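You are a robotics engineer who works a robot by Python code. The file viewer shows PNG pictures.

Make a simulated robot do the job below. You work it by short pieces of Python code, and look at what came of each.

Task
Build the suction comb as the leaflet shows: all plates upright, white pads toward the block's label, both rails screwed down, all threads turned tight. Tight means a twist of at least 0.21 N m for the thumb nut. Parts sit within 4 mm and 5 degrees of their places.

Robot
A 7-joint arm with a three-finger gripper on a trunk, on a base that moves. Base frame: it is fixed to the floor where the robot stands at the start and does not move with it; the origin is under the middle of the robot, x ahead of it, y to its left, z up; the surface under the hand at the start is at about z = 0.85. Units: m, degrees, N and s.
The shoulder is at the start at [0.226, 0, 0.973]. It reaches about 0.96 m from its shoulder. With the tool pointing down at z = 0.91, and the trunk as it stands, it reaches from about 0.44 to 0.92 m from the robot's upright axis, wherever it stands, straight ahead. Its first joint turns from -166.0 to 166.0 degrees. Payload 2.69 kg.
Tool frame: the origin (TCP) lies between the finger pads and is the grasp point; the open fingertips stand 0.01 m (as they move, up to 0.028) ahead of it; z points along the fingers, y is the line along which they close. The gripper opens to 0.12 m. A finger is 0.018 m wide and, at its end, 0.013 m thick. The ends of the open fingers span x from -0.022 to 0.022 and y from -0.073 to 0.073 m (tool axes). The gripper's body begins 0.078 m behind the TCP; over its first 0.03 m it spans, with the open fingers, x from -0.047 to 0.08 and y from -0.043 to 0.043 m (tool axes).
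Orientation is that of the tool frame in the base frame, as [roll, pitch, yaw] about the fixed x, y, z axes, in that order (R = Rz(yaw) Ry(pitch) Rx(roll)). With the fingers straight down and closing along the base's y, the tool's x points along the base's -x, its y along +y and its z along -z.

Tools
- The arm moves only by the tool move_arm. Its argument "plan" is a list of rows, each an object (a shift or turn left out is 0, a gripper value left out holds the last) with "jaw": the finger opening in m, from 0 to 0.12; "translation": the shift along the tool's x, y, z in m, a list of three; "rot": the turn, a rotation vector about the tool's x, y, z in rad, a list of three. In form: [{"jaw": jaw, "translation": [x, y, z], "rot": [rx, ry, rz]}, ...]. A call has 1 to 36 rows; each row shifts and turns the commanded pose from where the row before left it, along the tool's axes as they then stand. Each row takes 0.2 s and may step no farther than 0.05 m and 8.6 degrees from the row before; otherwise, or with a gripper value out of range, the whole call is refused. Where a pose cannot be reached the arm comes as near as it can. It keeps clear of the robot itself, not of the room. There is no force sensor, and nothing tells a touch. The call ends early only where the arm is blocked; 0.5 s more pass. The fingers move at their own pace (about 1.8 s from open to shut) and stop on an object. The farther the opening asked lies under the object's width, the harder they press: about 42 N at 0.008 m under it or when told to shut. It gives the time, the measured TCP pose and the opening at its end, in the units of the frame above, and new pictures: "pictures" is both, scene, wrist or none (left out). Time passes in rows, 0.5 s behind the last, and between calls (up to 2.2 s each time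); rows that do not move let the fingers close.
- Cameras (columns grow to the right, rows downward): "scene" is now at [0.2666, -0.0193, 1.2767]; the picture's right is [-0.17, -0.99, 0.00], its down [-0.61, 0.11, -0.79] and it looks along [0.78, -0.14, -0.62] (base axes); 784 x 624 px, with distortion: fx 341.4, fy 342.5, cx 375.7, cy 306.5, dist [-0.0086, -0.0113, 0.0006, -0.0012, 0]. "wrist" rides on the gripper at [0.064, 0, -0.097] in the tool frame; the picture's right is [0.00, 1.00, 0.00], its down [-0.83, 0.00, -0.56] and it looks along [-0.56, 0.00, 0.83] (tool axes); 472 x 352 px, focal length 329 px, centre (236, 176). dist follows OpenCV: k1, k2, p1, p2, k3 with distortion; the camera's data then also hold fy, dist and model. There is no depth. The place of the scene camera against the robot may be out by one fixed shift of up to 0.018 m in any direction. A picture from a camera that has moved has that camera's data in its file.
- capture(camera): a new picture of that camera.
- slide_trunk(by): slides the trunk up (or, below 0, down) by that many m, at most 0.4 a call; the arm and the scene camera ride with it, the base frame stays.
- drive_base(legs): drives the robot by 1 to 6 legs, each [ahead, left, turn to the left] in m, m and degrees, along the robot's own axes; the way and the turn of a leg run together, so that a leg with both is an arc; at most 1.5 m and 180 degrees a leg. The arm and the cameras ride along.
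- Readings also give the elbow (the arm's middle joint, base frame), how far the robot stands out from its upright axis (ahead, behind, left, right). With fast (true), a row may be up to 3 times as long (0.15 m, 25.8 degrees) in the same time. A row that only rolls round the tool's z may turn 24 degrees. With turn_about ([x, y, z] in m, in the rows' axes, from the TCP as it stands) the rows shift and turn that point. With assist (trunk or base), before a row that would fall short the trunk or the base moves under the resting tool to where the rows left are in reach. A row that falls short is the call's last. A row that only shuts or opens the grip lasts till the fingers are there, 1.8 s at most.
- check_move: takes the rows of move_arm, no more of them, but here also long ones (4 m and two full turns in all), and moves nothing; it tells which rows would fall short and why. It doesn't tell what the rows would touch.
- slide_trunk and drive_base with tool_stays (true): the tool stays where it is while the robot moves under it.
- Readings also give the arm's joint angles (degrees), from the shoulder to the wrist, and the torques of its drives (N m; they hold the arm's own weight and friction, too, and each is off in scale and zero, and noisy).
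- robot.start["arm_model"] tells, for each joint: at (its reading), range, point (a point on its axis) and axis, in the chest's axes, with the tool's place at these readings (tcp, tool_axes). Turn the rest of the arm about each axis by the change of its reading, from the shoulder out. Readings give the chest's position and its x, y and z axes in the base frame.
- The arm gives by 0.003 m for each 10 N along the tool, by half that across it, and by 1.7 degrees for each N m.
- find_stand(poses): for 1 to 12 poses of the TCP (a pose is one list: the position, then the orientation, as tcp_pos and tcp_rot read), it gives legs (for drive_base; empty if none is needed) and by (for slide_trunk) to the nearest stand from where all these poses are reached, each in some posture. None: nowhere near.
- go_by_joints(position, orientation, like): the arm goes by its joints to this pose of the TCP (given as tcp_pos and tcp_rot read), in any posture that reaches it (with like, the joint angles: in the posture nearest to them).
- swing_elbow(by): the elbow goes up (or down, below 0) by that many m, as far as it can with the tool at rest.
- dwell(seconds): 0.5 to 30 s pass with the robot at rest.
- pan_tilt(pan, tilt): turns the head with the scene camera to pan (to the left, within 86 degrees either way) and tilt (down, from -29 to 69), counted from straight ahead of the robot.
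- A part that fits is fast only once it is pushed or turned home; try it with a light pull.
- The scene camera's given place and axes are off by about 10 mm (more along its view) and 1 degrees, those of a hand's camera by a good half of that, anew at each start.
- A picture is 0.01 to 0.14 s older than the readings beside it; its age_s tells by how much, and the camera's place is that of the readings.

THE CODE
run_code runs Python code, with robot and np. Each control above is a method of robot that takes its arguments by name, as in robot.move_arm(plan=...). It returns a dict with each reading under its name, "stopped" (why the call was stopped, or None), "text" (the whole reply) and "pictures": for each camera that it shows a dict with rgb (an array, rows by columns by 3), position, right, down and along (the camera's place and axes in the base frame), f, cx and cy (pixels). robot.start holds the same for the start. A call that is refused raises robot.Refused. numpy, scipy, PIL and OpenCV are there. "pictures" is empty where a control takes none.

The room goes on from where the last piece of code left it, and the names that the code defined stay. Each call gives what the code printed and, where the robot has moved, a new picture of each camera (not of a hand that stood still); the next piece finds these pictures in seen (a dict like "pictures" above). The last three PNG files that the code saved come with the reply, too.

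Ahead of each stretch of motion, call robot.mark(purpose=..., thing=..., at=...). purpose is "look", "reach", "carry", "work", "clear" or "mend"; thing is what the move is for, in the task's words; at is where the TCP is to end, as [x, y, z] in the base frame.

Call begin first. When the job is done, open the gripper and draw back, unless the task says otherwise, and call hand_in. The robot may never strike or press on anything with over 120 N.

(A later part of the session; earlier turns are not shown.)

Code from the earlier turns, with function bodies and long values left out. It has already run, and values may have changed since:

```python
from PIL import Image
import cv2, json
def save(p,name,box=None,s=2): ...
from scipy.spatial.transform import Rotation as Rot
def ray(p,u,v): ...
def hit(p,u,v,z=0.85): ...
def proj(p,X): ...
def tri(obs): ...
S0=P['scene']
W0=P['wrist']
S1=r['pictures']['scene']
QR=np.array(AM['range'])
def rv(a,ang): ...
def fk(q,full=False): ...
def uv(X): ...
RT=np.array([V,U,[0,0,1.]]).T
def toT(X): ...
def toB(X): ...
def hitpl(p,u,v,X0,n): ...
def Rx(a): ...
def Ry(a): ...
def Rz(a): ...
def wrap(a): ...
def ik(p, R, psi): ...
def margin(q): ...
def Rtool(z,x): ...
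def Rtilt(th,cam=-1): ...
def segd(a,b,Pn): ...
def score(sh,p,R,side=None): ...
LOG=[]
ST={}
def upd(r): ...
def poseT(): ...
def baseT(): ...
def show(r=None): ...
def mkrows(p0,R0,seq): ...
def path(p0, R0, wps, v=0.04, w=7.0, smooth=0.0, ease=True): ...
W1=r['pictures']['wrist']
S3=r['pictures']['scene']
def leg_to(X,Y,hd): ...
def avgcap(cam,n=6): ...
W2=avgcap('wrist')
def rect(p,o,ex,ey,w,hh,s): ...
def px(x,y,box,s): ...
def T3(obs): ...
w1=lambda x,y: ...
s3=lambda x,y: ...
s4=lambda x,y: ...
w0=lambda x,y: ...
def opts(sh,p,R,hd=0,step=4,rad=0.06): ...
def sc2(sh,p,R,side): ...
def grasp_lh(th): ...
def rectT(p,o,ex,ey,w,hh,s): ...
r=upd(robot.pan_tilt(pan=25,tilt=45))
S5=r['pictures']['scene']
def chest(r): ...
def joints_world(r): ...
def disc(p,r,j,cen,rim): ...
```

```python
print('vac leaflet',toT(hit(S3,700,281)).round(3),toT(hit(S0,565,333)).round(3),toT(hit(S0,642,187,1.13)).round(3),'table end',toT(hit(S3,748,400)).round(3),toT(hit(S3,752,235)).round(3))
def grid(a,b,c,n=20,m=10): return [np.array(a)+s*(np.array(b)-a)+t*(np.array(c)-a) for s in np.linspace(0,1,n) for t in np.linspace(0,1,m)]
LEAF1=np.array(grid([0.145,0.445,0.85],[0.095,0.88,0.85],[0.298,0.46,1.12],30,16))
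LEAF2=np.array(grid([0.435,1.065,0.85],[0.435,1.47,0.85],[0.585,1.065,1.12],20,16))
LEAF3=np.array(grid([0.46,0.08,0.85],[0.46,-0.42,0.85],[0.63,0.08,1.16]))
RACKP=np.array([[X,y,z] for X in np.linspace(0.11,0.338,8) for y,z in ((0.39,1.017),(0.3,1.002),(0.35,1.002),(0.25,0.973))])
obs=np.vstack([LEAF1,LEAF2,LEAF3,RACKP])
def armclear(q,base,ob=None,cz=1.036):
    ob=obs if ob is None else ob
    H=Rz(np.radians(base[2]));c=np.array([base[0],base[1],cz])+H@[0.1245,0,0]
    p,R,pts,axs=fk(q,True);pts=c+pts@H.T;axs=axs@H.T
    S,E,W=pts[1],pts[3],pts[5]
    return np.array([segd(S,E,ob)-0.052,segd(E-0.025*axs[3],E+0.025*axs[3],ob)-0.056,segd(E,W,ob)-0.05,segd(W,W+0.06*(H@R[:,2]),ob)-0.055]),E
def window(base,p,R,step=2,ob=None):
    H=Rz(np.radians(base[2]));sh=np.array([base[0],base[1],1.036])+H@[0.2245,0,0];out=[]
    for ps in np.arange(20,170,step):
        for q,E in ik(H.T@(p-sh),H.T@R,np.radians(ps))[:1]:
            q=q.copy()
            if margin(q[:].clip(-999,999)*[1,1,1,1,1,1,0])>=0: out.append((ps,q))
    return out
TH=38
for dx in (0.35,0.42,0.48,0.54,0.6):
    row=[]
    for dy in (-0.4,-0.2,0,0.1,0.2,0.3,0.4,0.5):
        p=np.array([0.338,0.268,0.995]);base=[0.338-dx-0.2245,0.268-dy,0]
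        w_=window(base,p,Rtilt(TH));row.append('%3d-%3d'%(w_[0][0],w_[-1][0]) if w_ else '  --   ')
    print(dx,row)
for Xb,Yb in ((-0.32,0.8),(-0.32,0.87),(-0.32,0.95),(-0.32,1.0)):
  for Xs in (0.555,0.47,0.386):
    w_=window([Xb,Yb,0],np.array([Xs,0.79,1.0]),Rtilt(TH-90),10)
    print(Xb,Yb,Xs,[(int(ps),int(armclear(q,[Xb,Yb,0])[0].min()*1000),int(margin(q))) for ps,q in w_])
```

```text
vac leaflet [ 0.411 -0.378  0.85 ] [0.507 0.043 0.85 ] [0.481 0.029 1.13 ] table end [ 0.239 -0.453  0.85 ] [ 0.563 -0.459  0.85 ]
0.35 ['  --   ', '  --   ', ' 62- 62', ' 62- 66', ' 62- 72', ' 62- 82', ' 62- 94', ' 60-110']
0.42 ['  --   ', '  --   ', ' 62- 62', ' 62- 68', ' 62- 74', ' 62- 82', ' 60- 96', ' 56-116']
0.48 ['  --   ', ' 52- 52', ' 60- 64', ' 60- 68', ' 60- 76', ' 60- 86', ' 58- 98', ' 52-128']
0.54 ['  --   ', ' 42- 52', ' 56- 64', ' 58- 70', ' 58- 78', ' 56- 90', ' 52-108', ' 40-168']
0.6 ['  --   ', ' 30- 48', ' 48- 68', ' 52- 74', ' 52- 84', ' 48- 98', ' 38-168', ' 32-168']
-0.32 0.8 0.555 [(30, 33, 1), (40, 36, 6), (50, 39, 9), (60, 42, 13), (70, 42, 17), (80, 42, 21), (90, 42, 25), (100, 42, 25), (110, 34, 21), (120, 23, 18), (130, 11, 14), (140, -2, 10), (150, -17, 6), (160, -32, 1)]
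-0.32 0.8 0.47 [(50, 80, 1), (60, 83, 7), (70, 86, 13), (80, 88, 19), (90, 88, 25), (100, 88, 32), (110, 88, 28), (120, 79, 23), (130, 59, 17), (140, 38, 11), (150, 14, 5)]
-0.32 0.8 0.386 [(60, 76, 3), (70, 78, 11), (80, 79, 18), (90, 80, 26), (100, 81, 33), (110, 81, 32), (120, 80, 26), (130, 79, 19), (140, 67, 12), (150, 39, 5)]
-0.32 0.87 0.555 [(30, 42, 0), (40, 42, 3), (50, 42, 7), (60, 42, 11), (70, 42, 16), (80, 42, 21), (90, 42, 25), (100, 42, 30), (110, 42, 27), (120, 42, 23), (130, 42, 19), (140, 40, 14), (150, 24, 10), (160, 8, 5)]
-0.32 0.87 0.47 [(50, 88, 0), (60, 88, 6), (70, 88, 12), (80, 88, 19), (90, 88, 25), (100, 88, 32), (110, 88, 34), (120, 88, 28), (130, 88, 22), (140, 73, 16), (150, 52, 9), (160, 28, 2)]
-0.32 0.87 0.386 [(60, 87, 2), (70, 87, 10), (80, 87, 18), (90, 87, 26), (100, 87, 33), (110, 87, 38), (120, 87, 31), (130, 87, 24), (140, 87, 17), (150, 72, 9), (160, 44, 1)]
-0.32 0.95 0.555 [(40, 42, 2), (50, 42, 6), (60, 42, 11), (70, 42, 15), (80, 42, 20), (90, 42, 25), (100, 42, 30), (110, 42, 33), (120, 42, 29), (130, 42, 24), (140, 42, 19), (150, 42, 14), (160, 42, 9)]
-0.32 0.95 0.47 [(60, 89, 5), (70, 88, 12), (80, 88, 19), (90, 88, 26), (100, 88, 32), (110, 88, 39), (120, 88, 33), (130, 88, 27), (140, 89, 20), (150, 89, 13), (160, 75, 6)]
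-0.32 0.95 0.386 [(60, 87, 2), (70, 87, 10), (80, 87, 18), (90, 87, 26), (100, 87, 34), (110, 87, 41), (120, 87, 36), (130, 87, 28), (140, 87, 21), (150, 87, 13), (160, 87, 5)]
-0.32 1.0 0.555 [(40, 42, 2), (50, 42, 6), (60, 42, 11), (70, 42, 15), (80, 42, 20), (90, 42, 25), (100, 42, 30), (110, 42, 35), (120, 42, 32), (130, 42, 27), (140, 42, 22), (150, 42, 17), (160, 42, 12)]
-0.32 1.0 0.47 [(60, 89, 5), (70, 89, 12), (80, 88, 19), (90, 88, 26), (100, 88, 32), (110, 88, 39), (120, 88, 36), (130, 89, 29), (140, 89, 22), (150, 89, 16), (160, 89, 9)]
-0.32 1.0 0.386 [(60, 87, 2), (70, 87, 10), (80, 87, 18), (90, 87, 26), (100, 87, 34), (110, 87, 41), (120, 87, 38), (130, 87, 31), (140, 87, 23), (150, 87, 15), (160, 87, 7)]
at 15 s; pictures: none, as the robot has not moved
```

```python
robot.mark(purpose="look", thing="floor on the way to the plates", at=[float(x) for x in ST['p']])
r=upd(robot.pan_tilt(pan=-80,tilt=45));S6=r['pictures']['scene']
im=S6['rgb'].copy()
for cx_,cy_ in ((-0.40,0.02),(-0.48,0.02)):
    pts=proj(S6,toB([[cx_+0.306*np.cos(a),cy_+0.306*np.sin(a),0] for a in np.linspace(0,6.3,40)]))
    cv2.polylines(im,[pts.astype(np.int32)],True,(255,0,0),1)
save(im,'a.png',None,1.5)
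for nm,base,p,R in (('pick',[-0.40,0.02,0],[0.338,0.268,0.995],Rtilt(TH)),('pick1',[-0.46,0.02,0],[0.11,0.268,0.995],Rtilt(TH)),('carry',[-0.40,0.02,0],[0.34,0.0,1.15],Rtilt(TH-90)),('place',[-0.32,0.82,0],[0.555,0.79,1.0],Rtilt(TH-90))):
    for ps,q in window(base,np.array(p),R,10): print(nm,ps,q.round(0))
```

```text
pick 60 [-60. 122.  99.  94.  91.  99.  61.]
pick 70 [-61. 115.  92.  94.  98. 106.  62.]
pick 80 [-60. 108.  85.  94. 105. 113.  63.]
pick1 70 [-87. 117.  78. 126.  91. 108.  52.]
carry 70 [-63. 122.  88.  79.  10.  80.  72.]
carry 80 [-62. 116.  80.  79.  19.  82.  65.]
carry 90 [-60. 109.  73.  79.  27.  84.  60.]
carry 100 [-58. 103.  66.  79.  35.  87.  54.]
carry 110 [-55.  98.  59.  79.  43.  91.  49.]
carry 120 [-51.  93.  51.  79.  50.  96.  45.]
carry 130 [-47.  88.  44.  79.  58. 101.  41.]
carry 140 [-42.  84.  36.  79.  64. 107.  38.]
carry 150 [-37.  81.  27.  79.  71. 112.  35.]
place 30 [-28. 121. 145.  52. -22.  82. 101.]
place 40 [-32. 118. 134.  52. -13.  81.  97.]
place 50 [-35. 115. 123.  52.  -3.  80.  92.]
place 60 [-38. 111. 114.  52.   7.  80.  88.]
place 70 [-39. 107. 104.  52.  17.  81.  83.]
place 80 [-40. 103.  95.  52.  26.  83.  79.]
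place 90 [-40.  98.  86.  52.  35.  85.  75.]
place 100 [-39.  94.  77.  52.  45.  88.  72.]
place 110 [-38.  90.  68.  52.  54.  91.  69.]
place 120 [-36.  86.  59.  52.  63.  95.  67.]
place 130 [-33.  82.  50.  52.  71.  99.  65.]
place 140 [-30.  79.  40.  52.  80. 103.  64.]
place 150 [-27.  77.  30.  52.  89. 108.  64.]
place 160 [-22.  75.  20.  52.  98. 112.  64.]
at 17 s; pictures: scene, wrist, a.png
```

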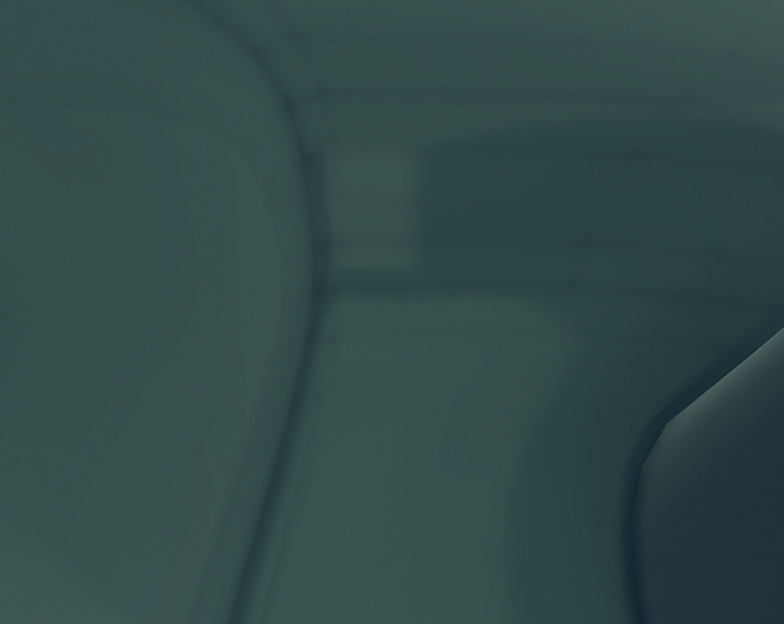

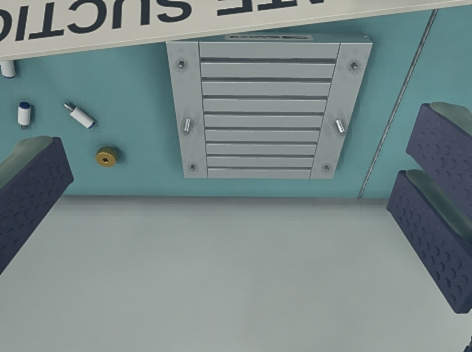

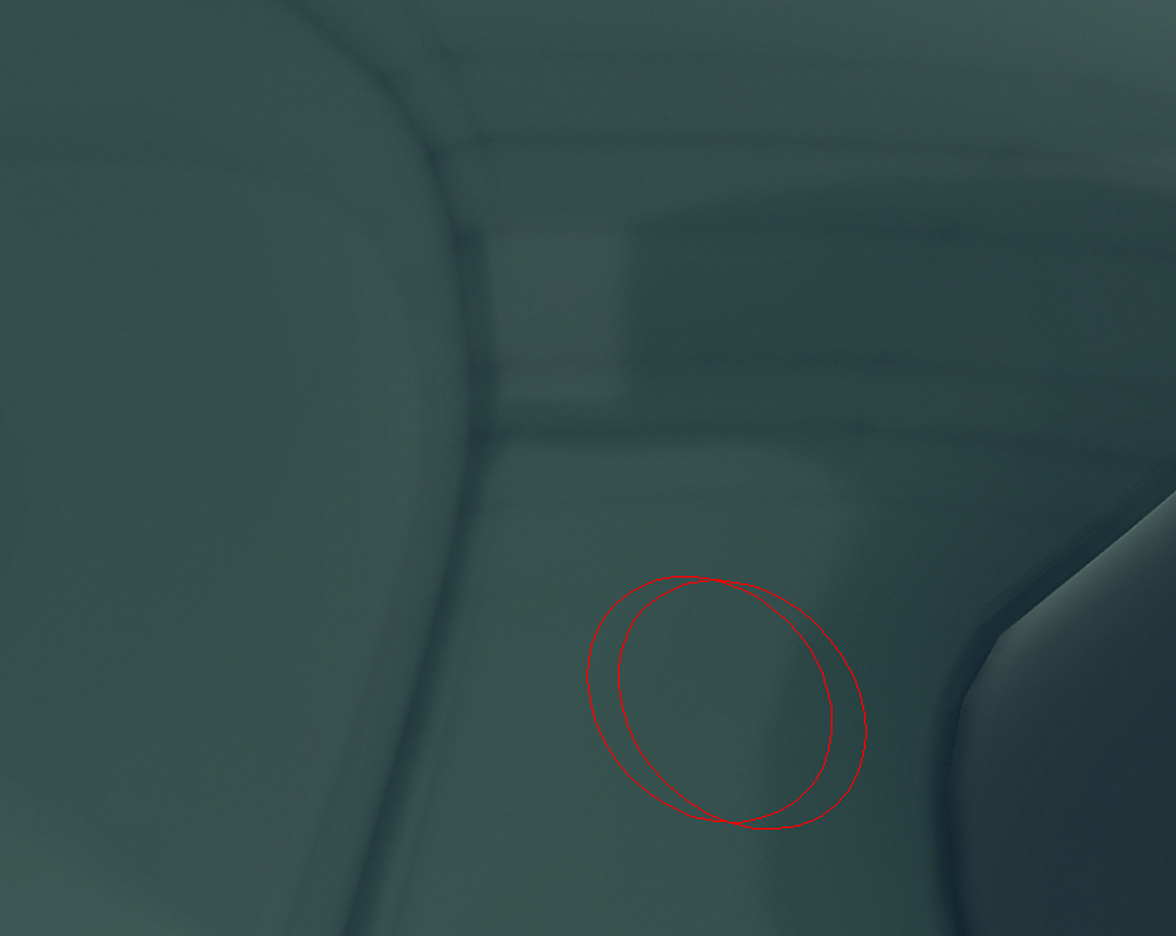

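```python
robot.mark(purpose="reach", thing="plate", at=[float(x) for x in toB([0.338,0.268,0.995])])
upd(robot.pan_tilt(pan=20,tilt=45))
r=upd(robot.drive_base(legs=[leg_to(-0.40,0.02,0)]));show();print(r['text'][-120:])
S7=avgcap('scene');W3=avgcap('wrist');save(W3,'a.png',None,3)
```

```text
t 24.9 stop None | p [0.209  0.0366 1.1684] z [ 0.168  0.002 -0.986] y [-0.019  1.    -0.002] w 0.1199 
 q [-59.5, 114.0, 47.4, 105.0, 60.4, 115.1, 118.6] tq [0.07, 12.04, -7.51, -4.39, 0.14, 0.01, 0.01] elb [0.012 0.298 1.201] base [-0.3843  0.0321  1.1301] chest z 1.0355
355]
chest axes: [[0.6153, -0.7883, 0.0], [0.7883, 0.6153, -0.0002], [0.0001, 0.0001, 1.0]]
head pan, tilt: [19.9, 45.0]
at 25 s; pictures: scene, wrist, a.png
```

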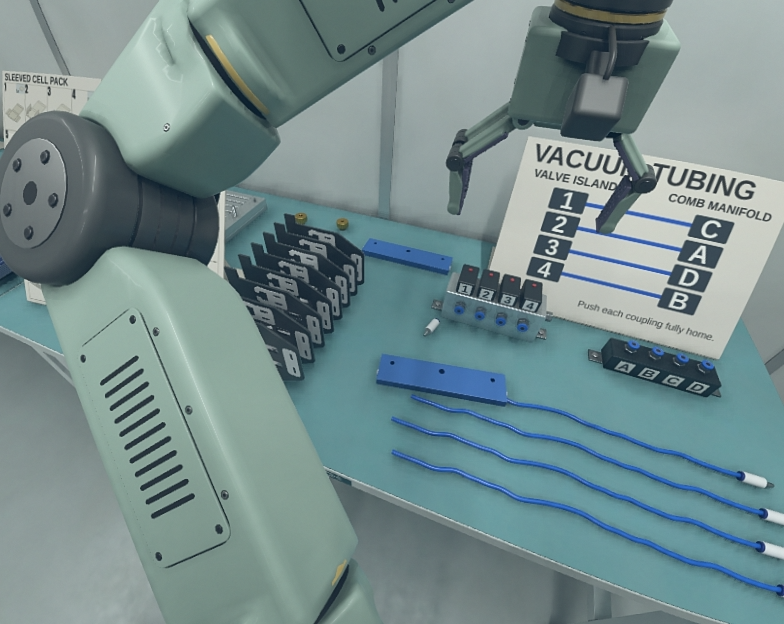

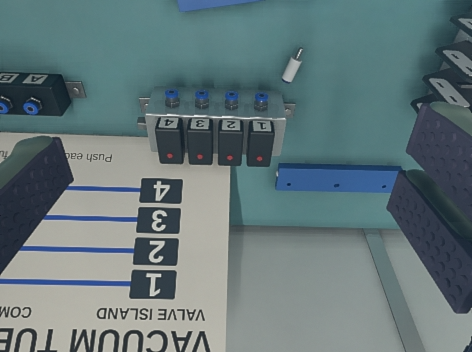

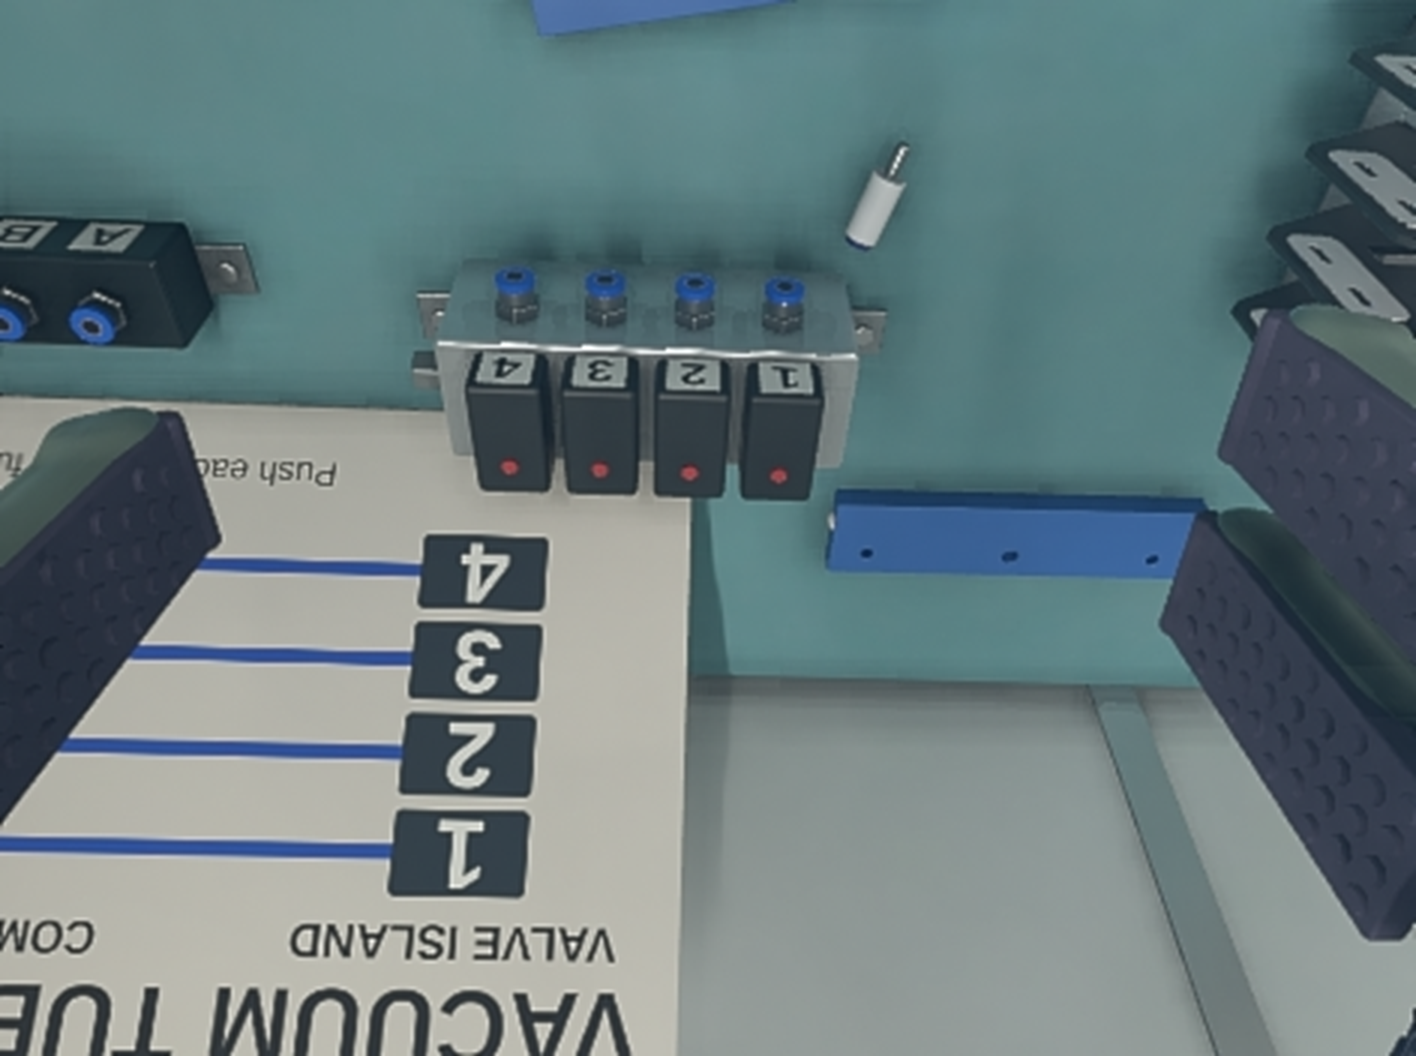

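```python
def toChest(pT,RTl,base,cz=1.036):
    H=Rz(np.radians(base[2]));c=np.array([base[0],base[1],cz])+H@[0.1245,0,0];return H.T@(pT-c),H.T@RTl
def simik(q,p,R,it=30,Wt=None):
    q=np.array(q,float)
    for _ in range(it):
        pc,Rc,pts,axs=fk(q,True);er=np.r_[p-pc,0.3*Rot.from_matrix(R@Rc.T).as_rotvec()]
        if np.linalg.norm(er)<2e-5: break
        J=np.vstack([np.cross(axs,pc-pts).T,0.3*axs.T]);free=np.ones(7,bool);dq=np.zeros(7)
        for _ in range(3):
            Jf=J[:,free];e2=er-J[:,~free]@dq[~free];dq[free]=Jf.T@np.linalg.solve(Jf@Jf.T+1e-5*np.eye(6),e2)
            qn=q+np.degrees(dq);bad=((qn<QR[:,0])|(qn>QR[:,1]))&free
            if not bad.any(): break
            dq[bad]=np.radians(np.clip(qn,QR[:,0],QR[:,1])-q)[bad];free&=~bad
        q=q+np.degrees(dq)*min(1,0.15/max(np.abs(dq).max(),1e-9))
    return q,np.linalg.norm(er)
def simpath(seq,q=None,base=None,verbose=True,ob=None):
    q=ST['q'] if q is None else q;base=baseT() if base is None else base;mc=9;me=0
    for i,s in enumerate(seq):
        q,er=simik(q,*toChest(s[0],s[1],base));c,E=armclear(q,base,ob);mc=min(mc,c.min());me=max(me,er)
        if verbose: print(i,s[0].round(3),q.round(0),'err %.4f'%er,'E',E.round(3),c.round(3))
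    return q,mc,me
CMD={}
def cmdpose(): return (CMD['p'],CMD['R']) if CMD else poseT()
def go(wps,v=0.04,w=7.0,smooth=0.0,pics='none',extra=0,dry=False,fresh=False,ease=True,tail=None):
    p0,R0=poseT() if fresh else cmdpose()
    seq=path(p0,R0,wps,v,w,smooth,ease);seq+=[seq[-1]]*extra
    if tail: seq+=tail
    rows=mkrows(p0,R0,seq)
    if dry:
        simpath(seq);print(robot.check_move(plan=rows)['text']);return
    qs,mc,me=simpath(seq,verbose=False)
    r=upd(robot.move_arm(plan=rows,pictures=pics));CMD['p'],CMD['R']=seq[-1][0],seq[-1][1]
    show();p,R=poseT()
    print(' err mm',((p-CMD['p'])*1000).round(1),'deg',np.degrees(Rot.from_matrix(R@CMD['R'].T).as_rotvec()).round(2),'simq',qs.round(0),'rows',len(rows),r['text'].split('head pan')[1].split('\n')[1:])
    return r
Rp=Rtilt(TH);G=np.array([0.338,0.2694,0.991])
pre=G-0.07*Rp[:,2]+[0,-0.01,-0.02]
go([(pre,Rp,0.022)],dry=True)
```

```text
0 [0.214 0.043 1.163] [-60. 114.  48. 106.  61. 114. 116.] err 0.0000 E [0.015 0.304 1.206] [0.167 0.146 0.175 0.365]
1 [0.223 0.056 1.153] [-62. 115.  50. 108.  64. 113. 112.] err 0.0000 E [0.008 0.307 1.208] [0.171 0.15  0.18  0.353]
2 [0.232 0.069 1.143] [-63. 115.  52. 109.  66. 112. 108.] err 0.0000 E [0.001 0.31  1.21 ] [0.175 0.155 0.185 0.341]
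3 [0.241 0.082 1.133] [-64. 116.  54. 109.  69. 111. 104.] err 0.0000 E [-0.004  0.311  1.213] [0.18  0.16  0.19  0.329]
4 [0.25  0.094 1.123] [-65. 117.  57. 110.  72. 110. 100.] err 0.0000 E [-0.008  0.311  1.216] [0.183 0.164 0.194 0.316]
5 [0.26  0.107 1.113] [-66. 118.  60. 110.  74. 110.  96.] err 0.0000 E [-0.01   0.31   1.219] [0.187 0.168 0.198 0.304]
6 [0.269 0.12  1.102] [-66. 119.  63. 110.  76. 109.  91.] err 0.0000 E [-0.01   0.308  1.222] [0.189 0.171 0.2   0.291]
7 [0.278 0.133 1.092] [-66. 119.  66. 110.  79. 108.  86.] err 0.0000 E [-0.009  0.305  1.225] [0.19  0.173 0.2   0.277]
8 [0.287 0.146 1.082] [-65. 120.  70. 109.  81. 108.  81.] err 0.0000 E [-0.005  0.302  1.227] [0.191 0.173 0.2   0.264]
9 [0.297 0.159 1.072] [-64. 121.  73. 108.  83. 108.  76.] err 0.0000 E [-0.     0.298  1.228] [0.19  0.172 0.197 0.25 ]
10 [0.306 0.171 1.062] [-62. 121.  77. 106.  85. 108.  71.] err 0.0000 E [0.006 0.294 1.229] [0.188 0.17  0.194 0.236]
11 [0.315 0.184 1.052] [-61. 121.  81. 104.  86. 108.  67.] err 0.0000 E [0.015 0.289 1.227] [0.184 0.165 0.189 0.222]
12 [0.324 0.197 1.041] [-59. 121.  85. 102.  88. 109.  62.] err 0.0000 E [0.024 0.284 1.224] [0.179 0.16  0.183 0.207]
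13 [0.333 0.21  1.031] [-57. 121.  88.  99.  90. 110.  57.] err 0.0000 E [0.035 0.28  1.22 ] [0.172 0.152 0.176 0.191]
14 [0.338 0.216 1.026] [-56. 120.  90.  97.  90. 110.  55.] err 0.0000 E [0.041 0.277 1.217] [0.169 0.148 0.172 0.183]
every row is in reach
at 25 s; pictures: scene, wrist
```

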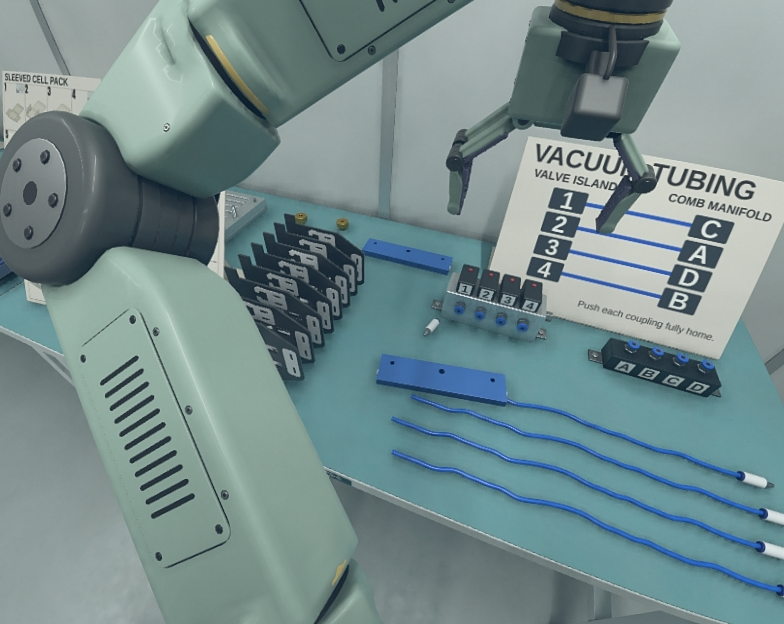

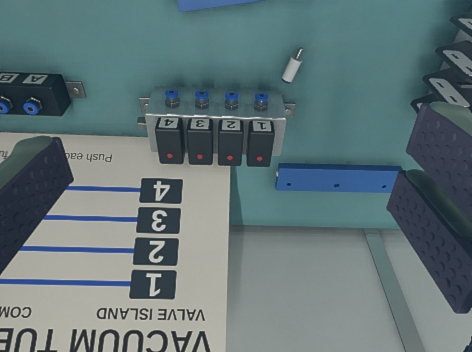

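```python
robot.mark(purpose="reach", thing="plate", at=[float(x) for x in toB(G)])
go([(pre,Rp,0.022)])
W4=avgcap('wrist');S8=avgcap('scene');save(W4,'a.png',None,3);save(S8,'b.png',(220,60,520,400),4)
```

```text
t 28.4 stop None | p [0.3384 0.2185 1.0245] z [ 0.002  0.618 -0.786] y [-1.     0.002 -0.001] w 0.0216 
 q [-55.5, 121.0, 91.4, 96.2, 90.3, 108.6, 56.1] tq [-0.3, 16.9, -8.91, -4.07, 0.84, 0.64, 0.04] elb [0.034 0.271 1.22 ] base [-0.3844  0.032   1.1301] chest z 1.035
 err mm [ 0.4  2.2 -1.7] deg [ 0.2  -0.08 -0.13] simq [-56. 120.  90.  97.  90. 110.  55.] rows 15 []
at 28 s; pictures: scene, wrist, a.png, b.png
```

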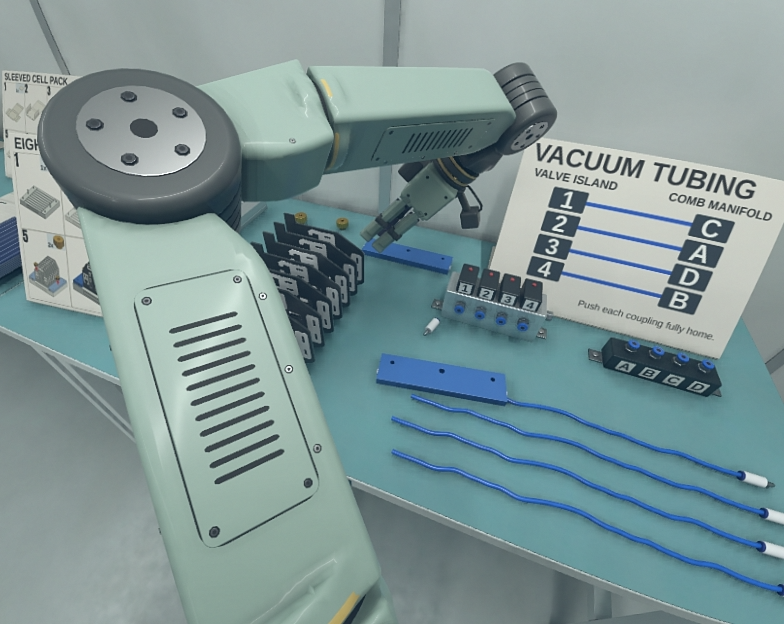

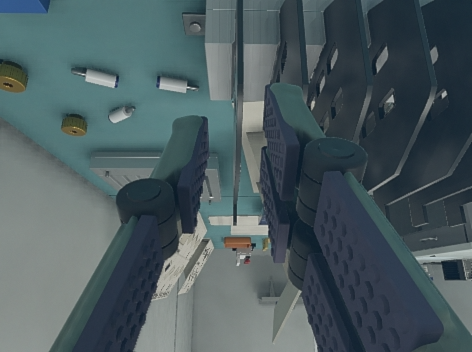

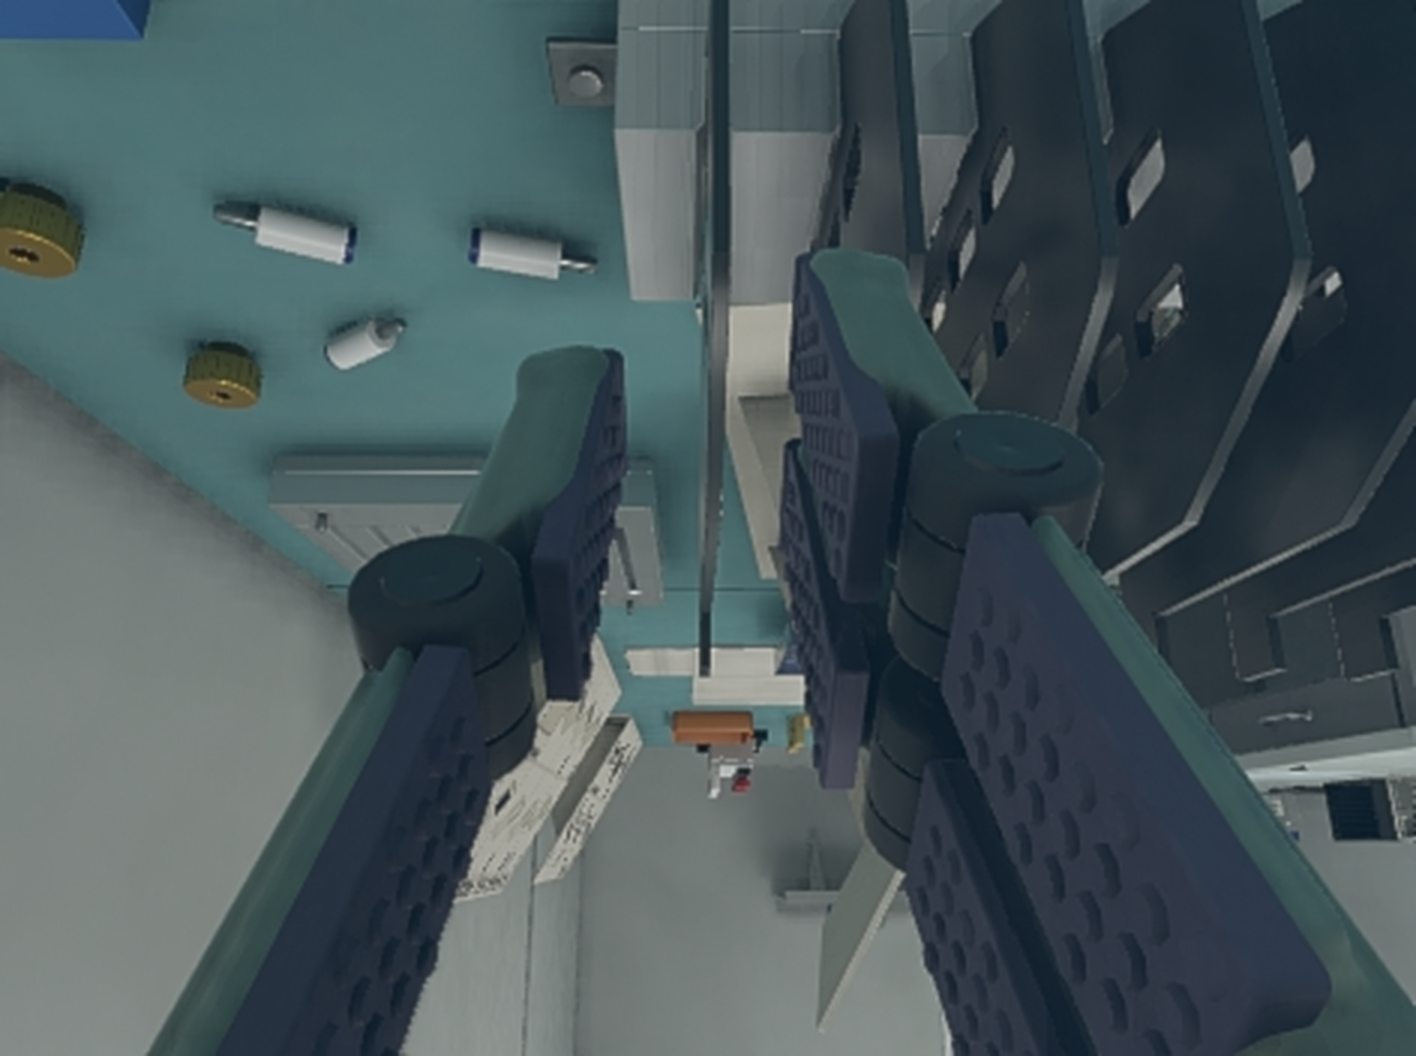

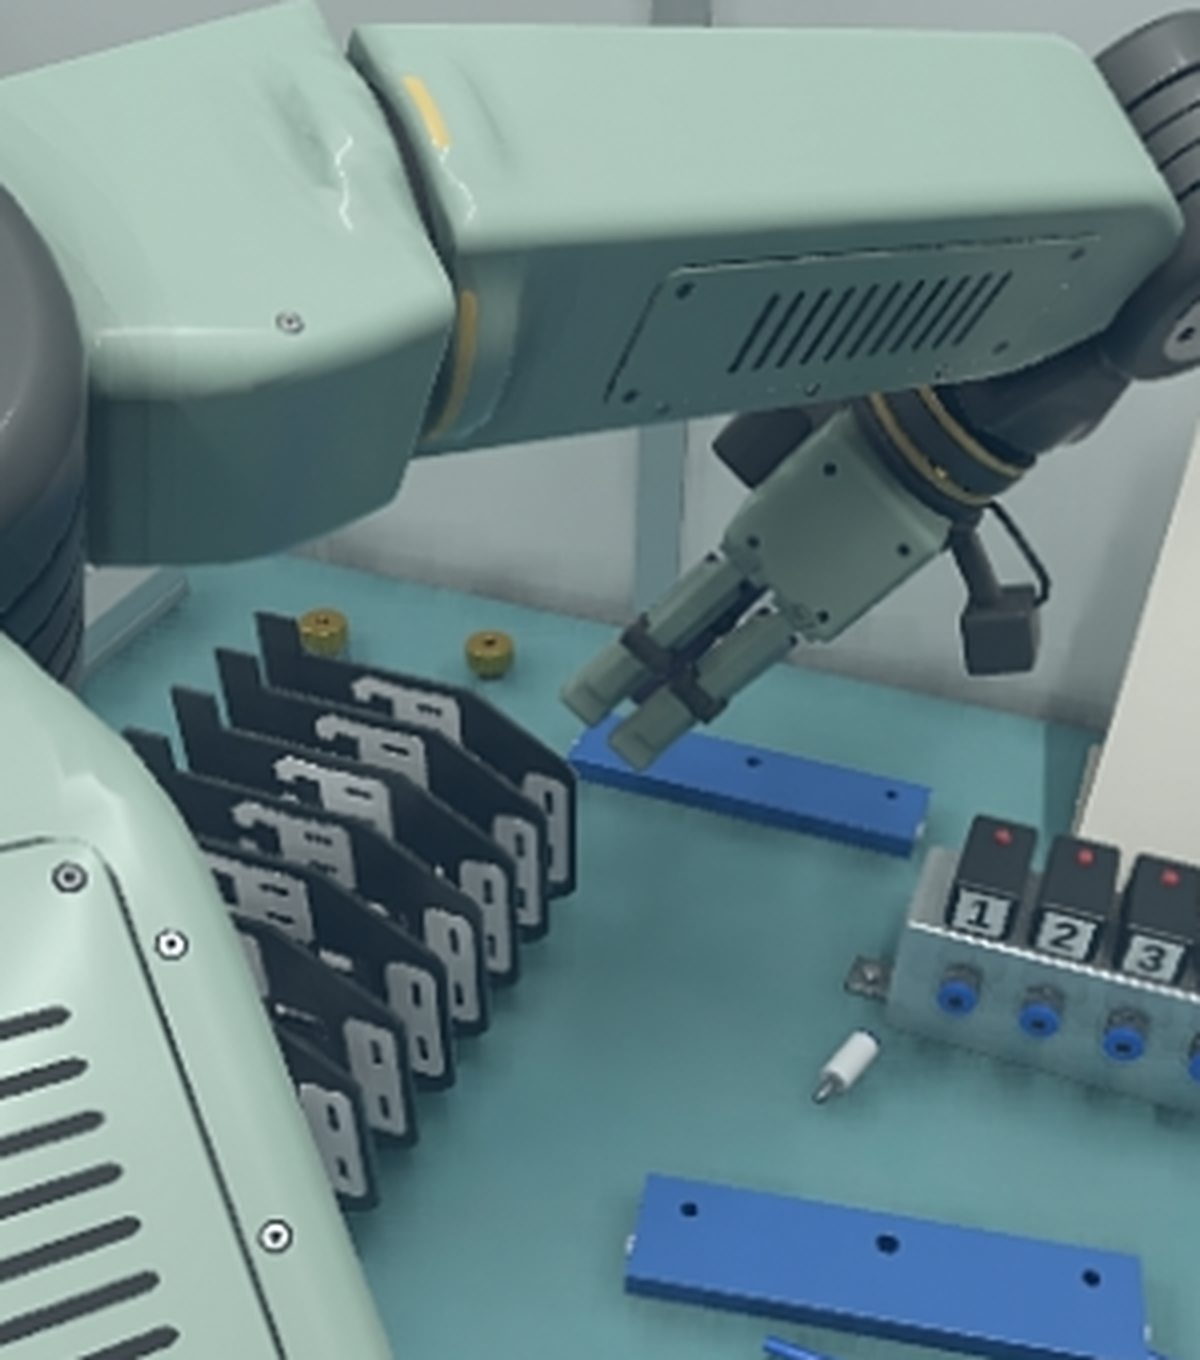

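```python
from scipy.ndimage import map_coordinates,gaussian_filter
W0['rd']=robot.start;W1['rd']=LOG[2]
# nominal mount in tool frame
def toolpose(p):
    rd=p['rd'];return toT(np.array(rd['tcp_pos'])),RT.T@Rot.from_euler('xyz',rd['tcp_rot'],degrees=True).as_matrix()
for p_ in (W0,W1,W2,W3,W4):
    t,R=toolpose(p_);Rc=RT.T@np.stack([p_['right'],p_['down'],p_['along']],1)
    print(R.T@(toT(p_['position'])-t),Rot.from_matrix(R.T@Rc).as_euler('xyz',degrees=True),(R.T@Rc)[:,2])
def camT(p): return toT(p['position']),RT.T@np.stack([p['right'],p['down'],p['along']],1)
def projc(c,Rc,X,f=328.8):
    Y=(np.atleast_2d(X)-c)@Rc;return np.stack([f*Y[:,0]/Y[:,2]+236,f*Y[:,1]/Y[:,2]+176],1)
def overlay(img,polys,s=3,box=None,name='a.png',gain=1.0,cols=None):
    im=Image.fromarray(np.clip(img.astype(float)*gain,0,255).astype(np.uint8));box=box or (0,0,im.width,im.height)
    im=np.array(im.crop(box).resize(((box[2]-box[0])*s,(box[3]-box[1])*s),Image.BICUBIC))
    for i,pl_ in enumerate(polys):
        q=((np.array(pl_)-box[:2]+0.5)*s-0.5)*16;c=cols[i] if cols else (255,60,60)
        if np.abs(q).max()>1e6: continue
        if len(q)==1: cv2.circle(im,tuple(q[0].astype(int)),40,c,1,cv2.LINE_AA,4)
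        else: cv2.polylines(im,[q.astype(np.int32)],False,c,1,cv2.LINE_AA,4)
    if name: Image.fromarray(im).save(name)
    return im
OUT=np.array([(-.079,0),(.079,0),(.079,.021),(.064,.021),(.064,.102),(.036,.15),(-.036,.15),(-.064,.102),(-.064,.021),(-.079,.021),(-.079,0)])
def rackplate(k,dx): return np.array([[0.338-0.0325*(8-k)+dx,0.397-h_,0.937+l_] for l_,h_ in OUT])
overlay(W4['rgb'],[projc(*camT(W4),rackplate(k,0.0015)) for k in range(3,9)],3,None,'a.png',1.6)
overlay(W1['rgb'],[projc(*camT(W1),rackplate(k,-0.0015)) for k in range(1,9)],4,(40,0,360,250),'b.png',1.4)
```

```text
[ 0.0645  0.0007 -0.0978] [-33.6932  -0.0857  89.7286] [-0.5547  0.0014  0.8321]
[ 0.0645  0.0012 -0.0982] [-33.9576  -0.037   89.705 ] [-0.5586  0.0023  0.8295]
[ 0.065  -0.0009 -0.0978] [-33.73     0.1993  89.7656] [-0.5553  0.0052  0.8316]
[ 0.0634  0.0003 -0.0975] [-33.7673   0.1614  89.6343] [-0.5558  0.0058  0.8313]
[ 0.0639  0.0015 -0.0995] [-33.7888  -0.0058  89.7721] [-0.5561  0.0021  0.8311]
at 28 s; pictures: a.png, b.png
```

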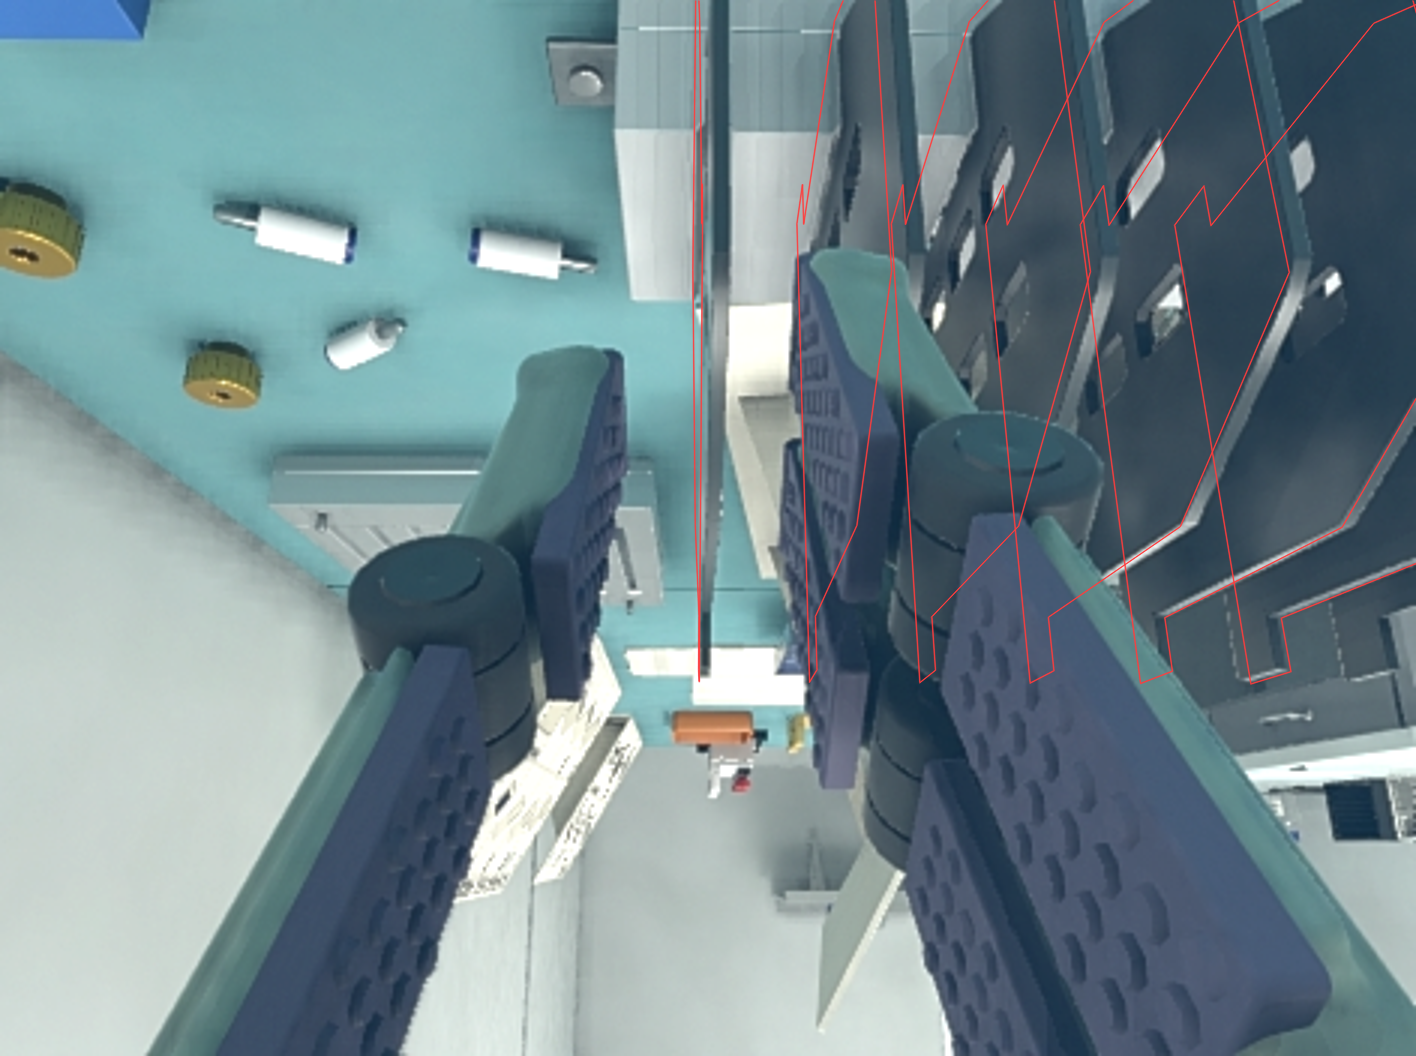

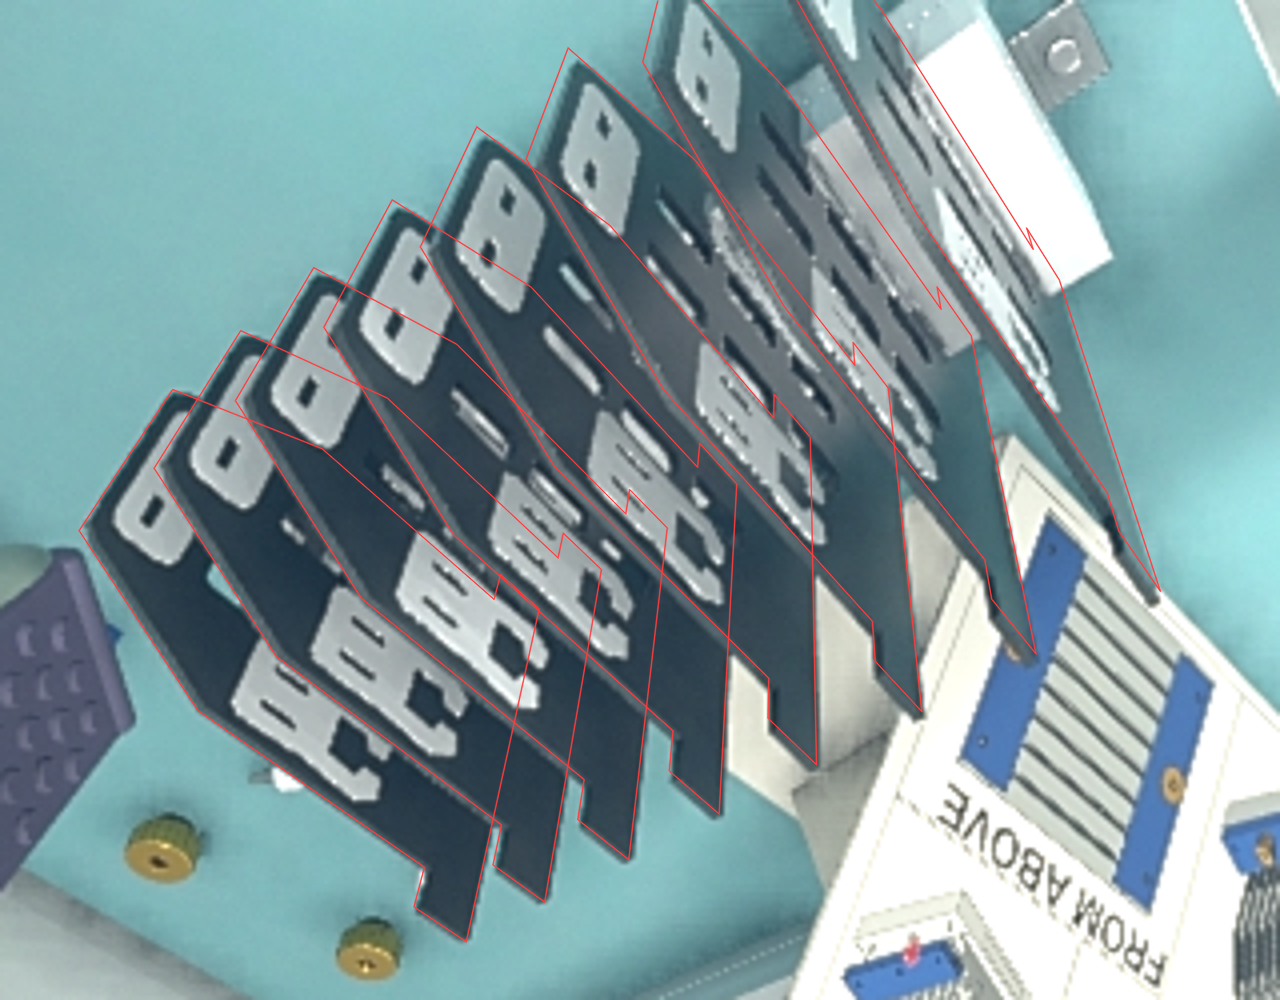

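```python
YAWR=-0.9
Rp=Rz(np.radians(YAWR))@Rtilt(TH)
G8=np.array([0.3373,0.2678,0.9904])
go([(G8-0.04*Rp[:,2],Rp,0.016),(G8,Rp,0.016)],v=0.02,smooth=0.6)
W5=avgcap('wrist');S9=avgcap('scene')
overlay(W5['rgb'],[[(235.5,0),(235.5,351)]],3,None,'a.png',1.6);save(S9,'b.png',(260,140,440,320),6)
```

```text
t 29.8 stop None | p [0.336  0.2678 0.9889] z [ 0.007  0.618 -0.786] y [-1.     0.009 -0.001] w 0.0157 
 q [-60.5, 118.4, 93.9, 97.9, 94.6, 103.6, 58.9] tq [0.1, 16.85, -9.05, -4.18, 0.79, 0.64, 0.02] elb [0.018 0.293 1.202] base [-0.3844  0.032   1.1301] chest z 1.035
 err mm [-1.3 -0.  -1.5] deg [ 0.2  -0.08  0.37] simq [-61. 118.  93.  99.  94. 104.  58.] rows 5 []
at 30 s; pictures: scene, wrist, a.png, b.png
```

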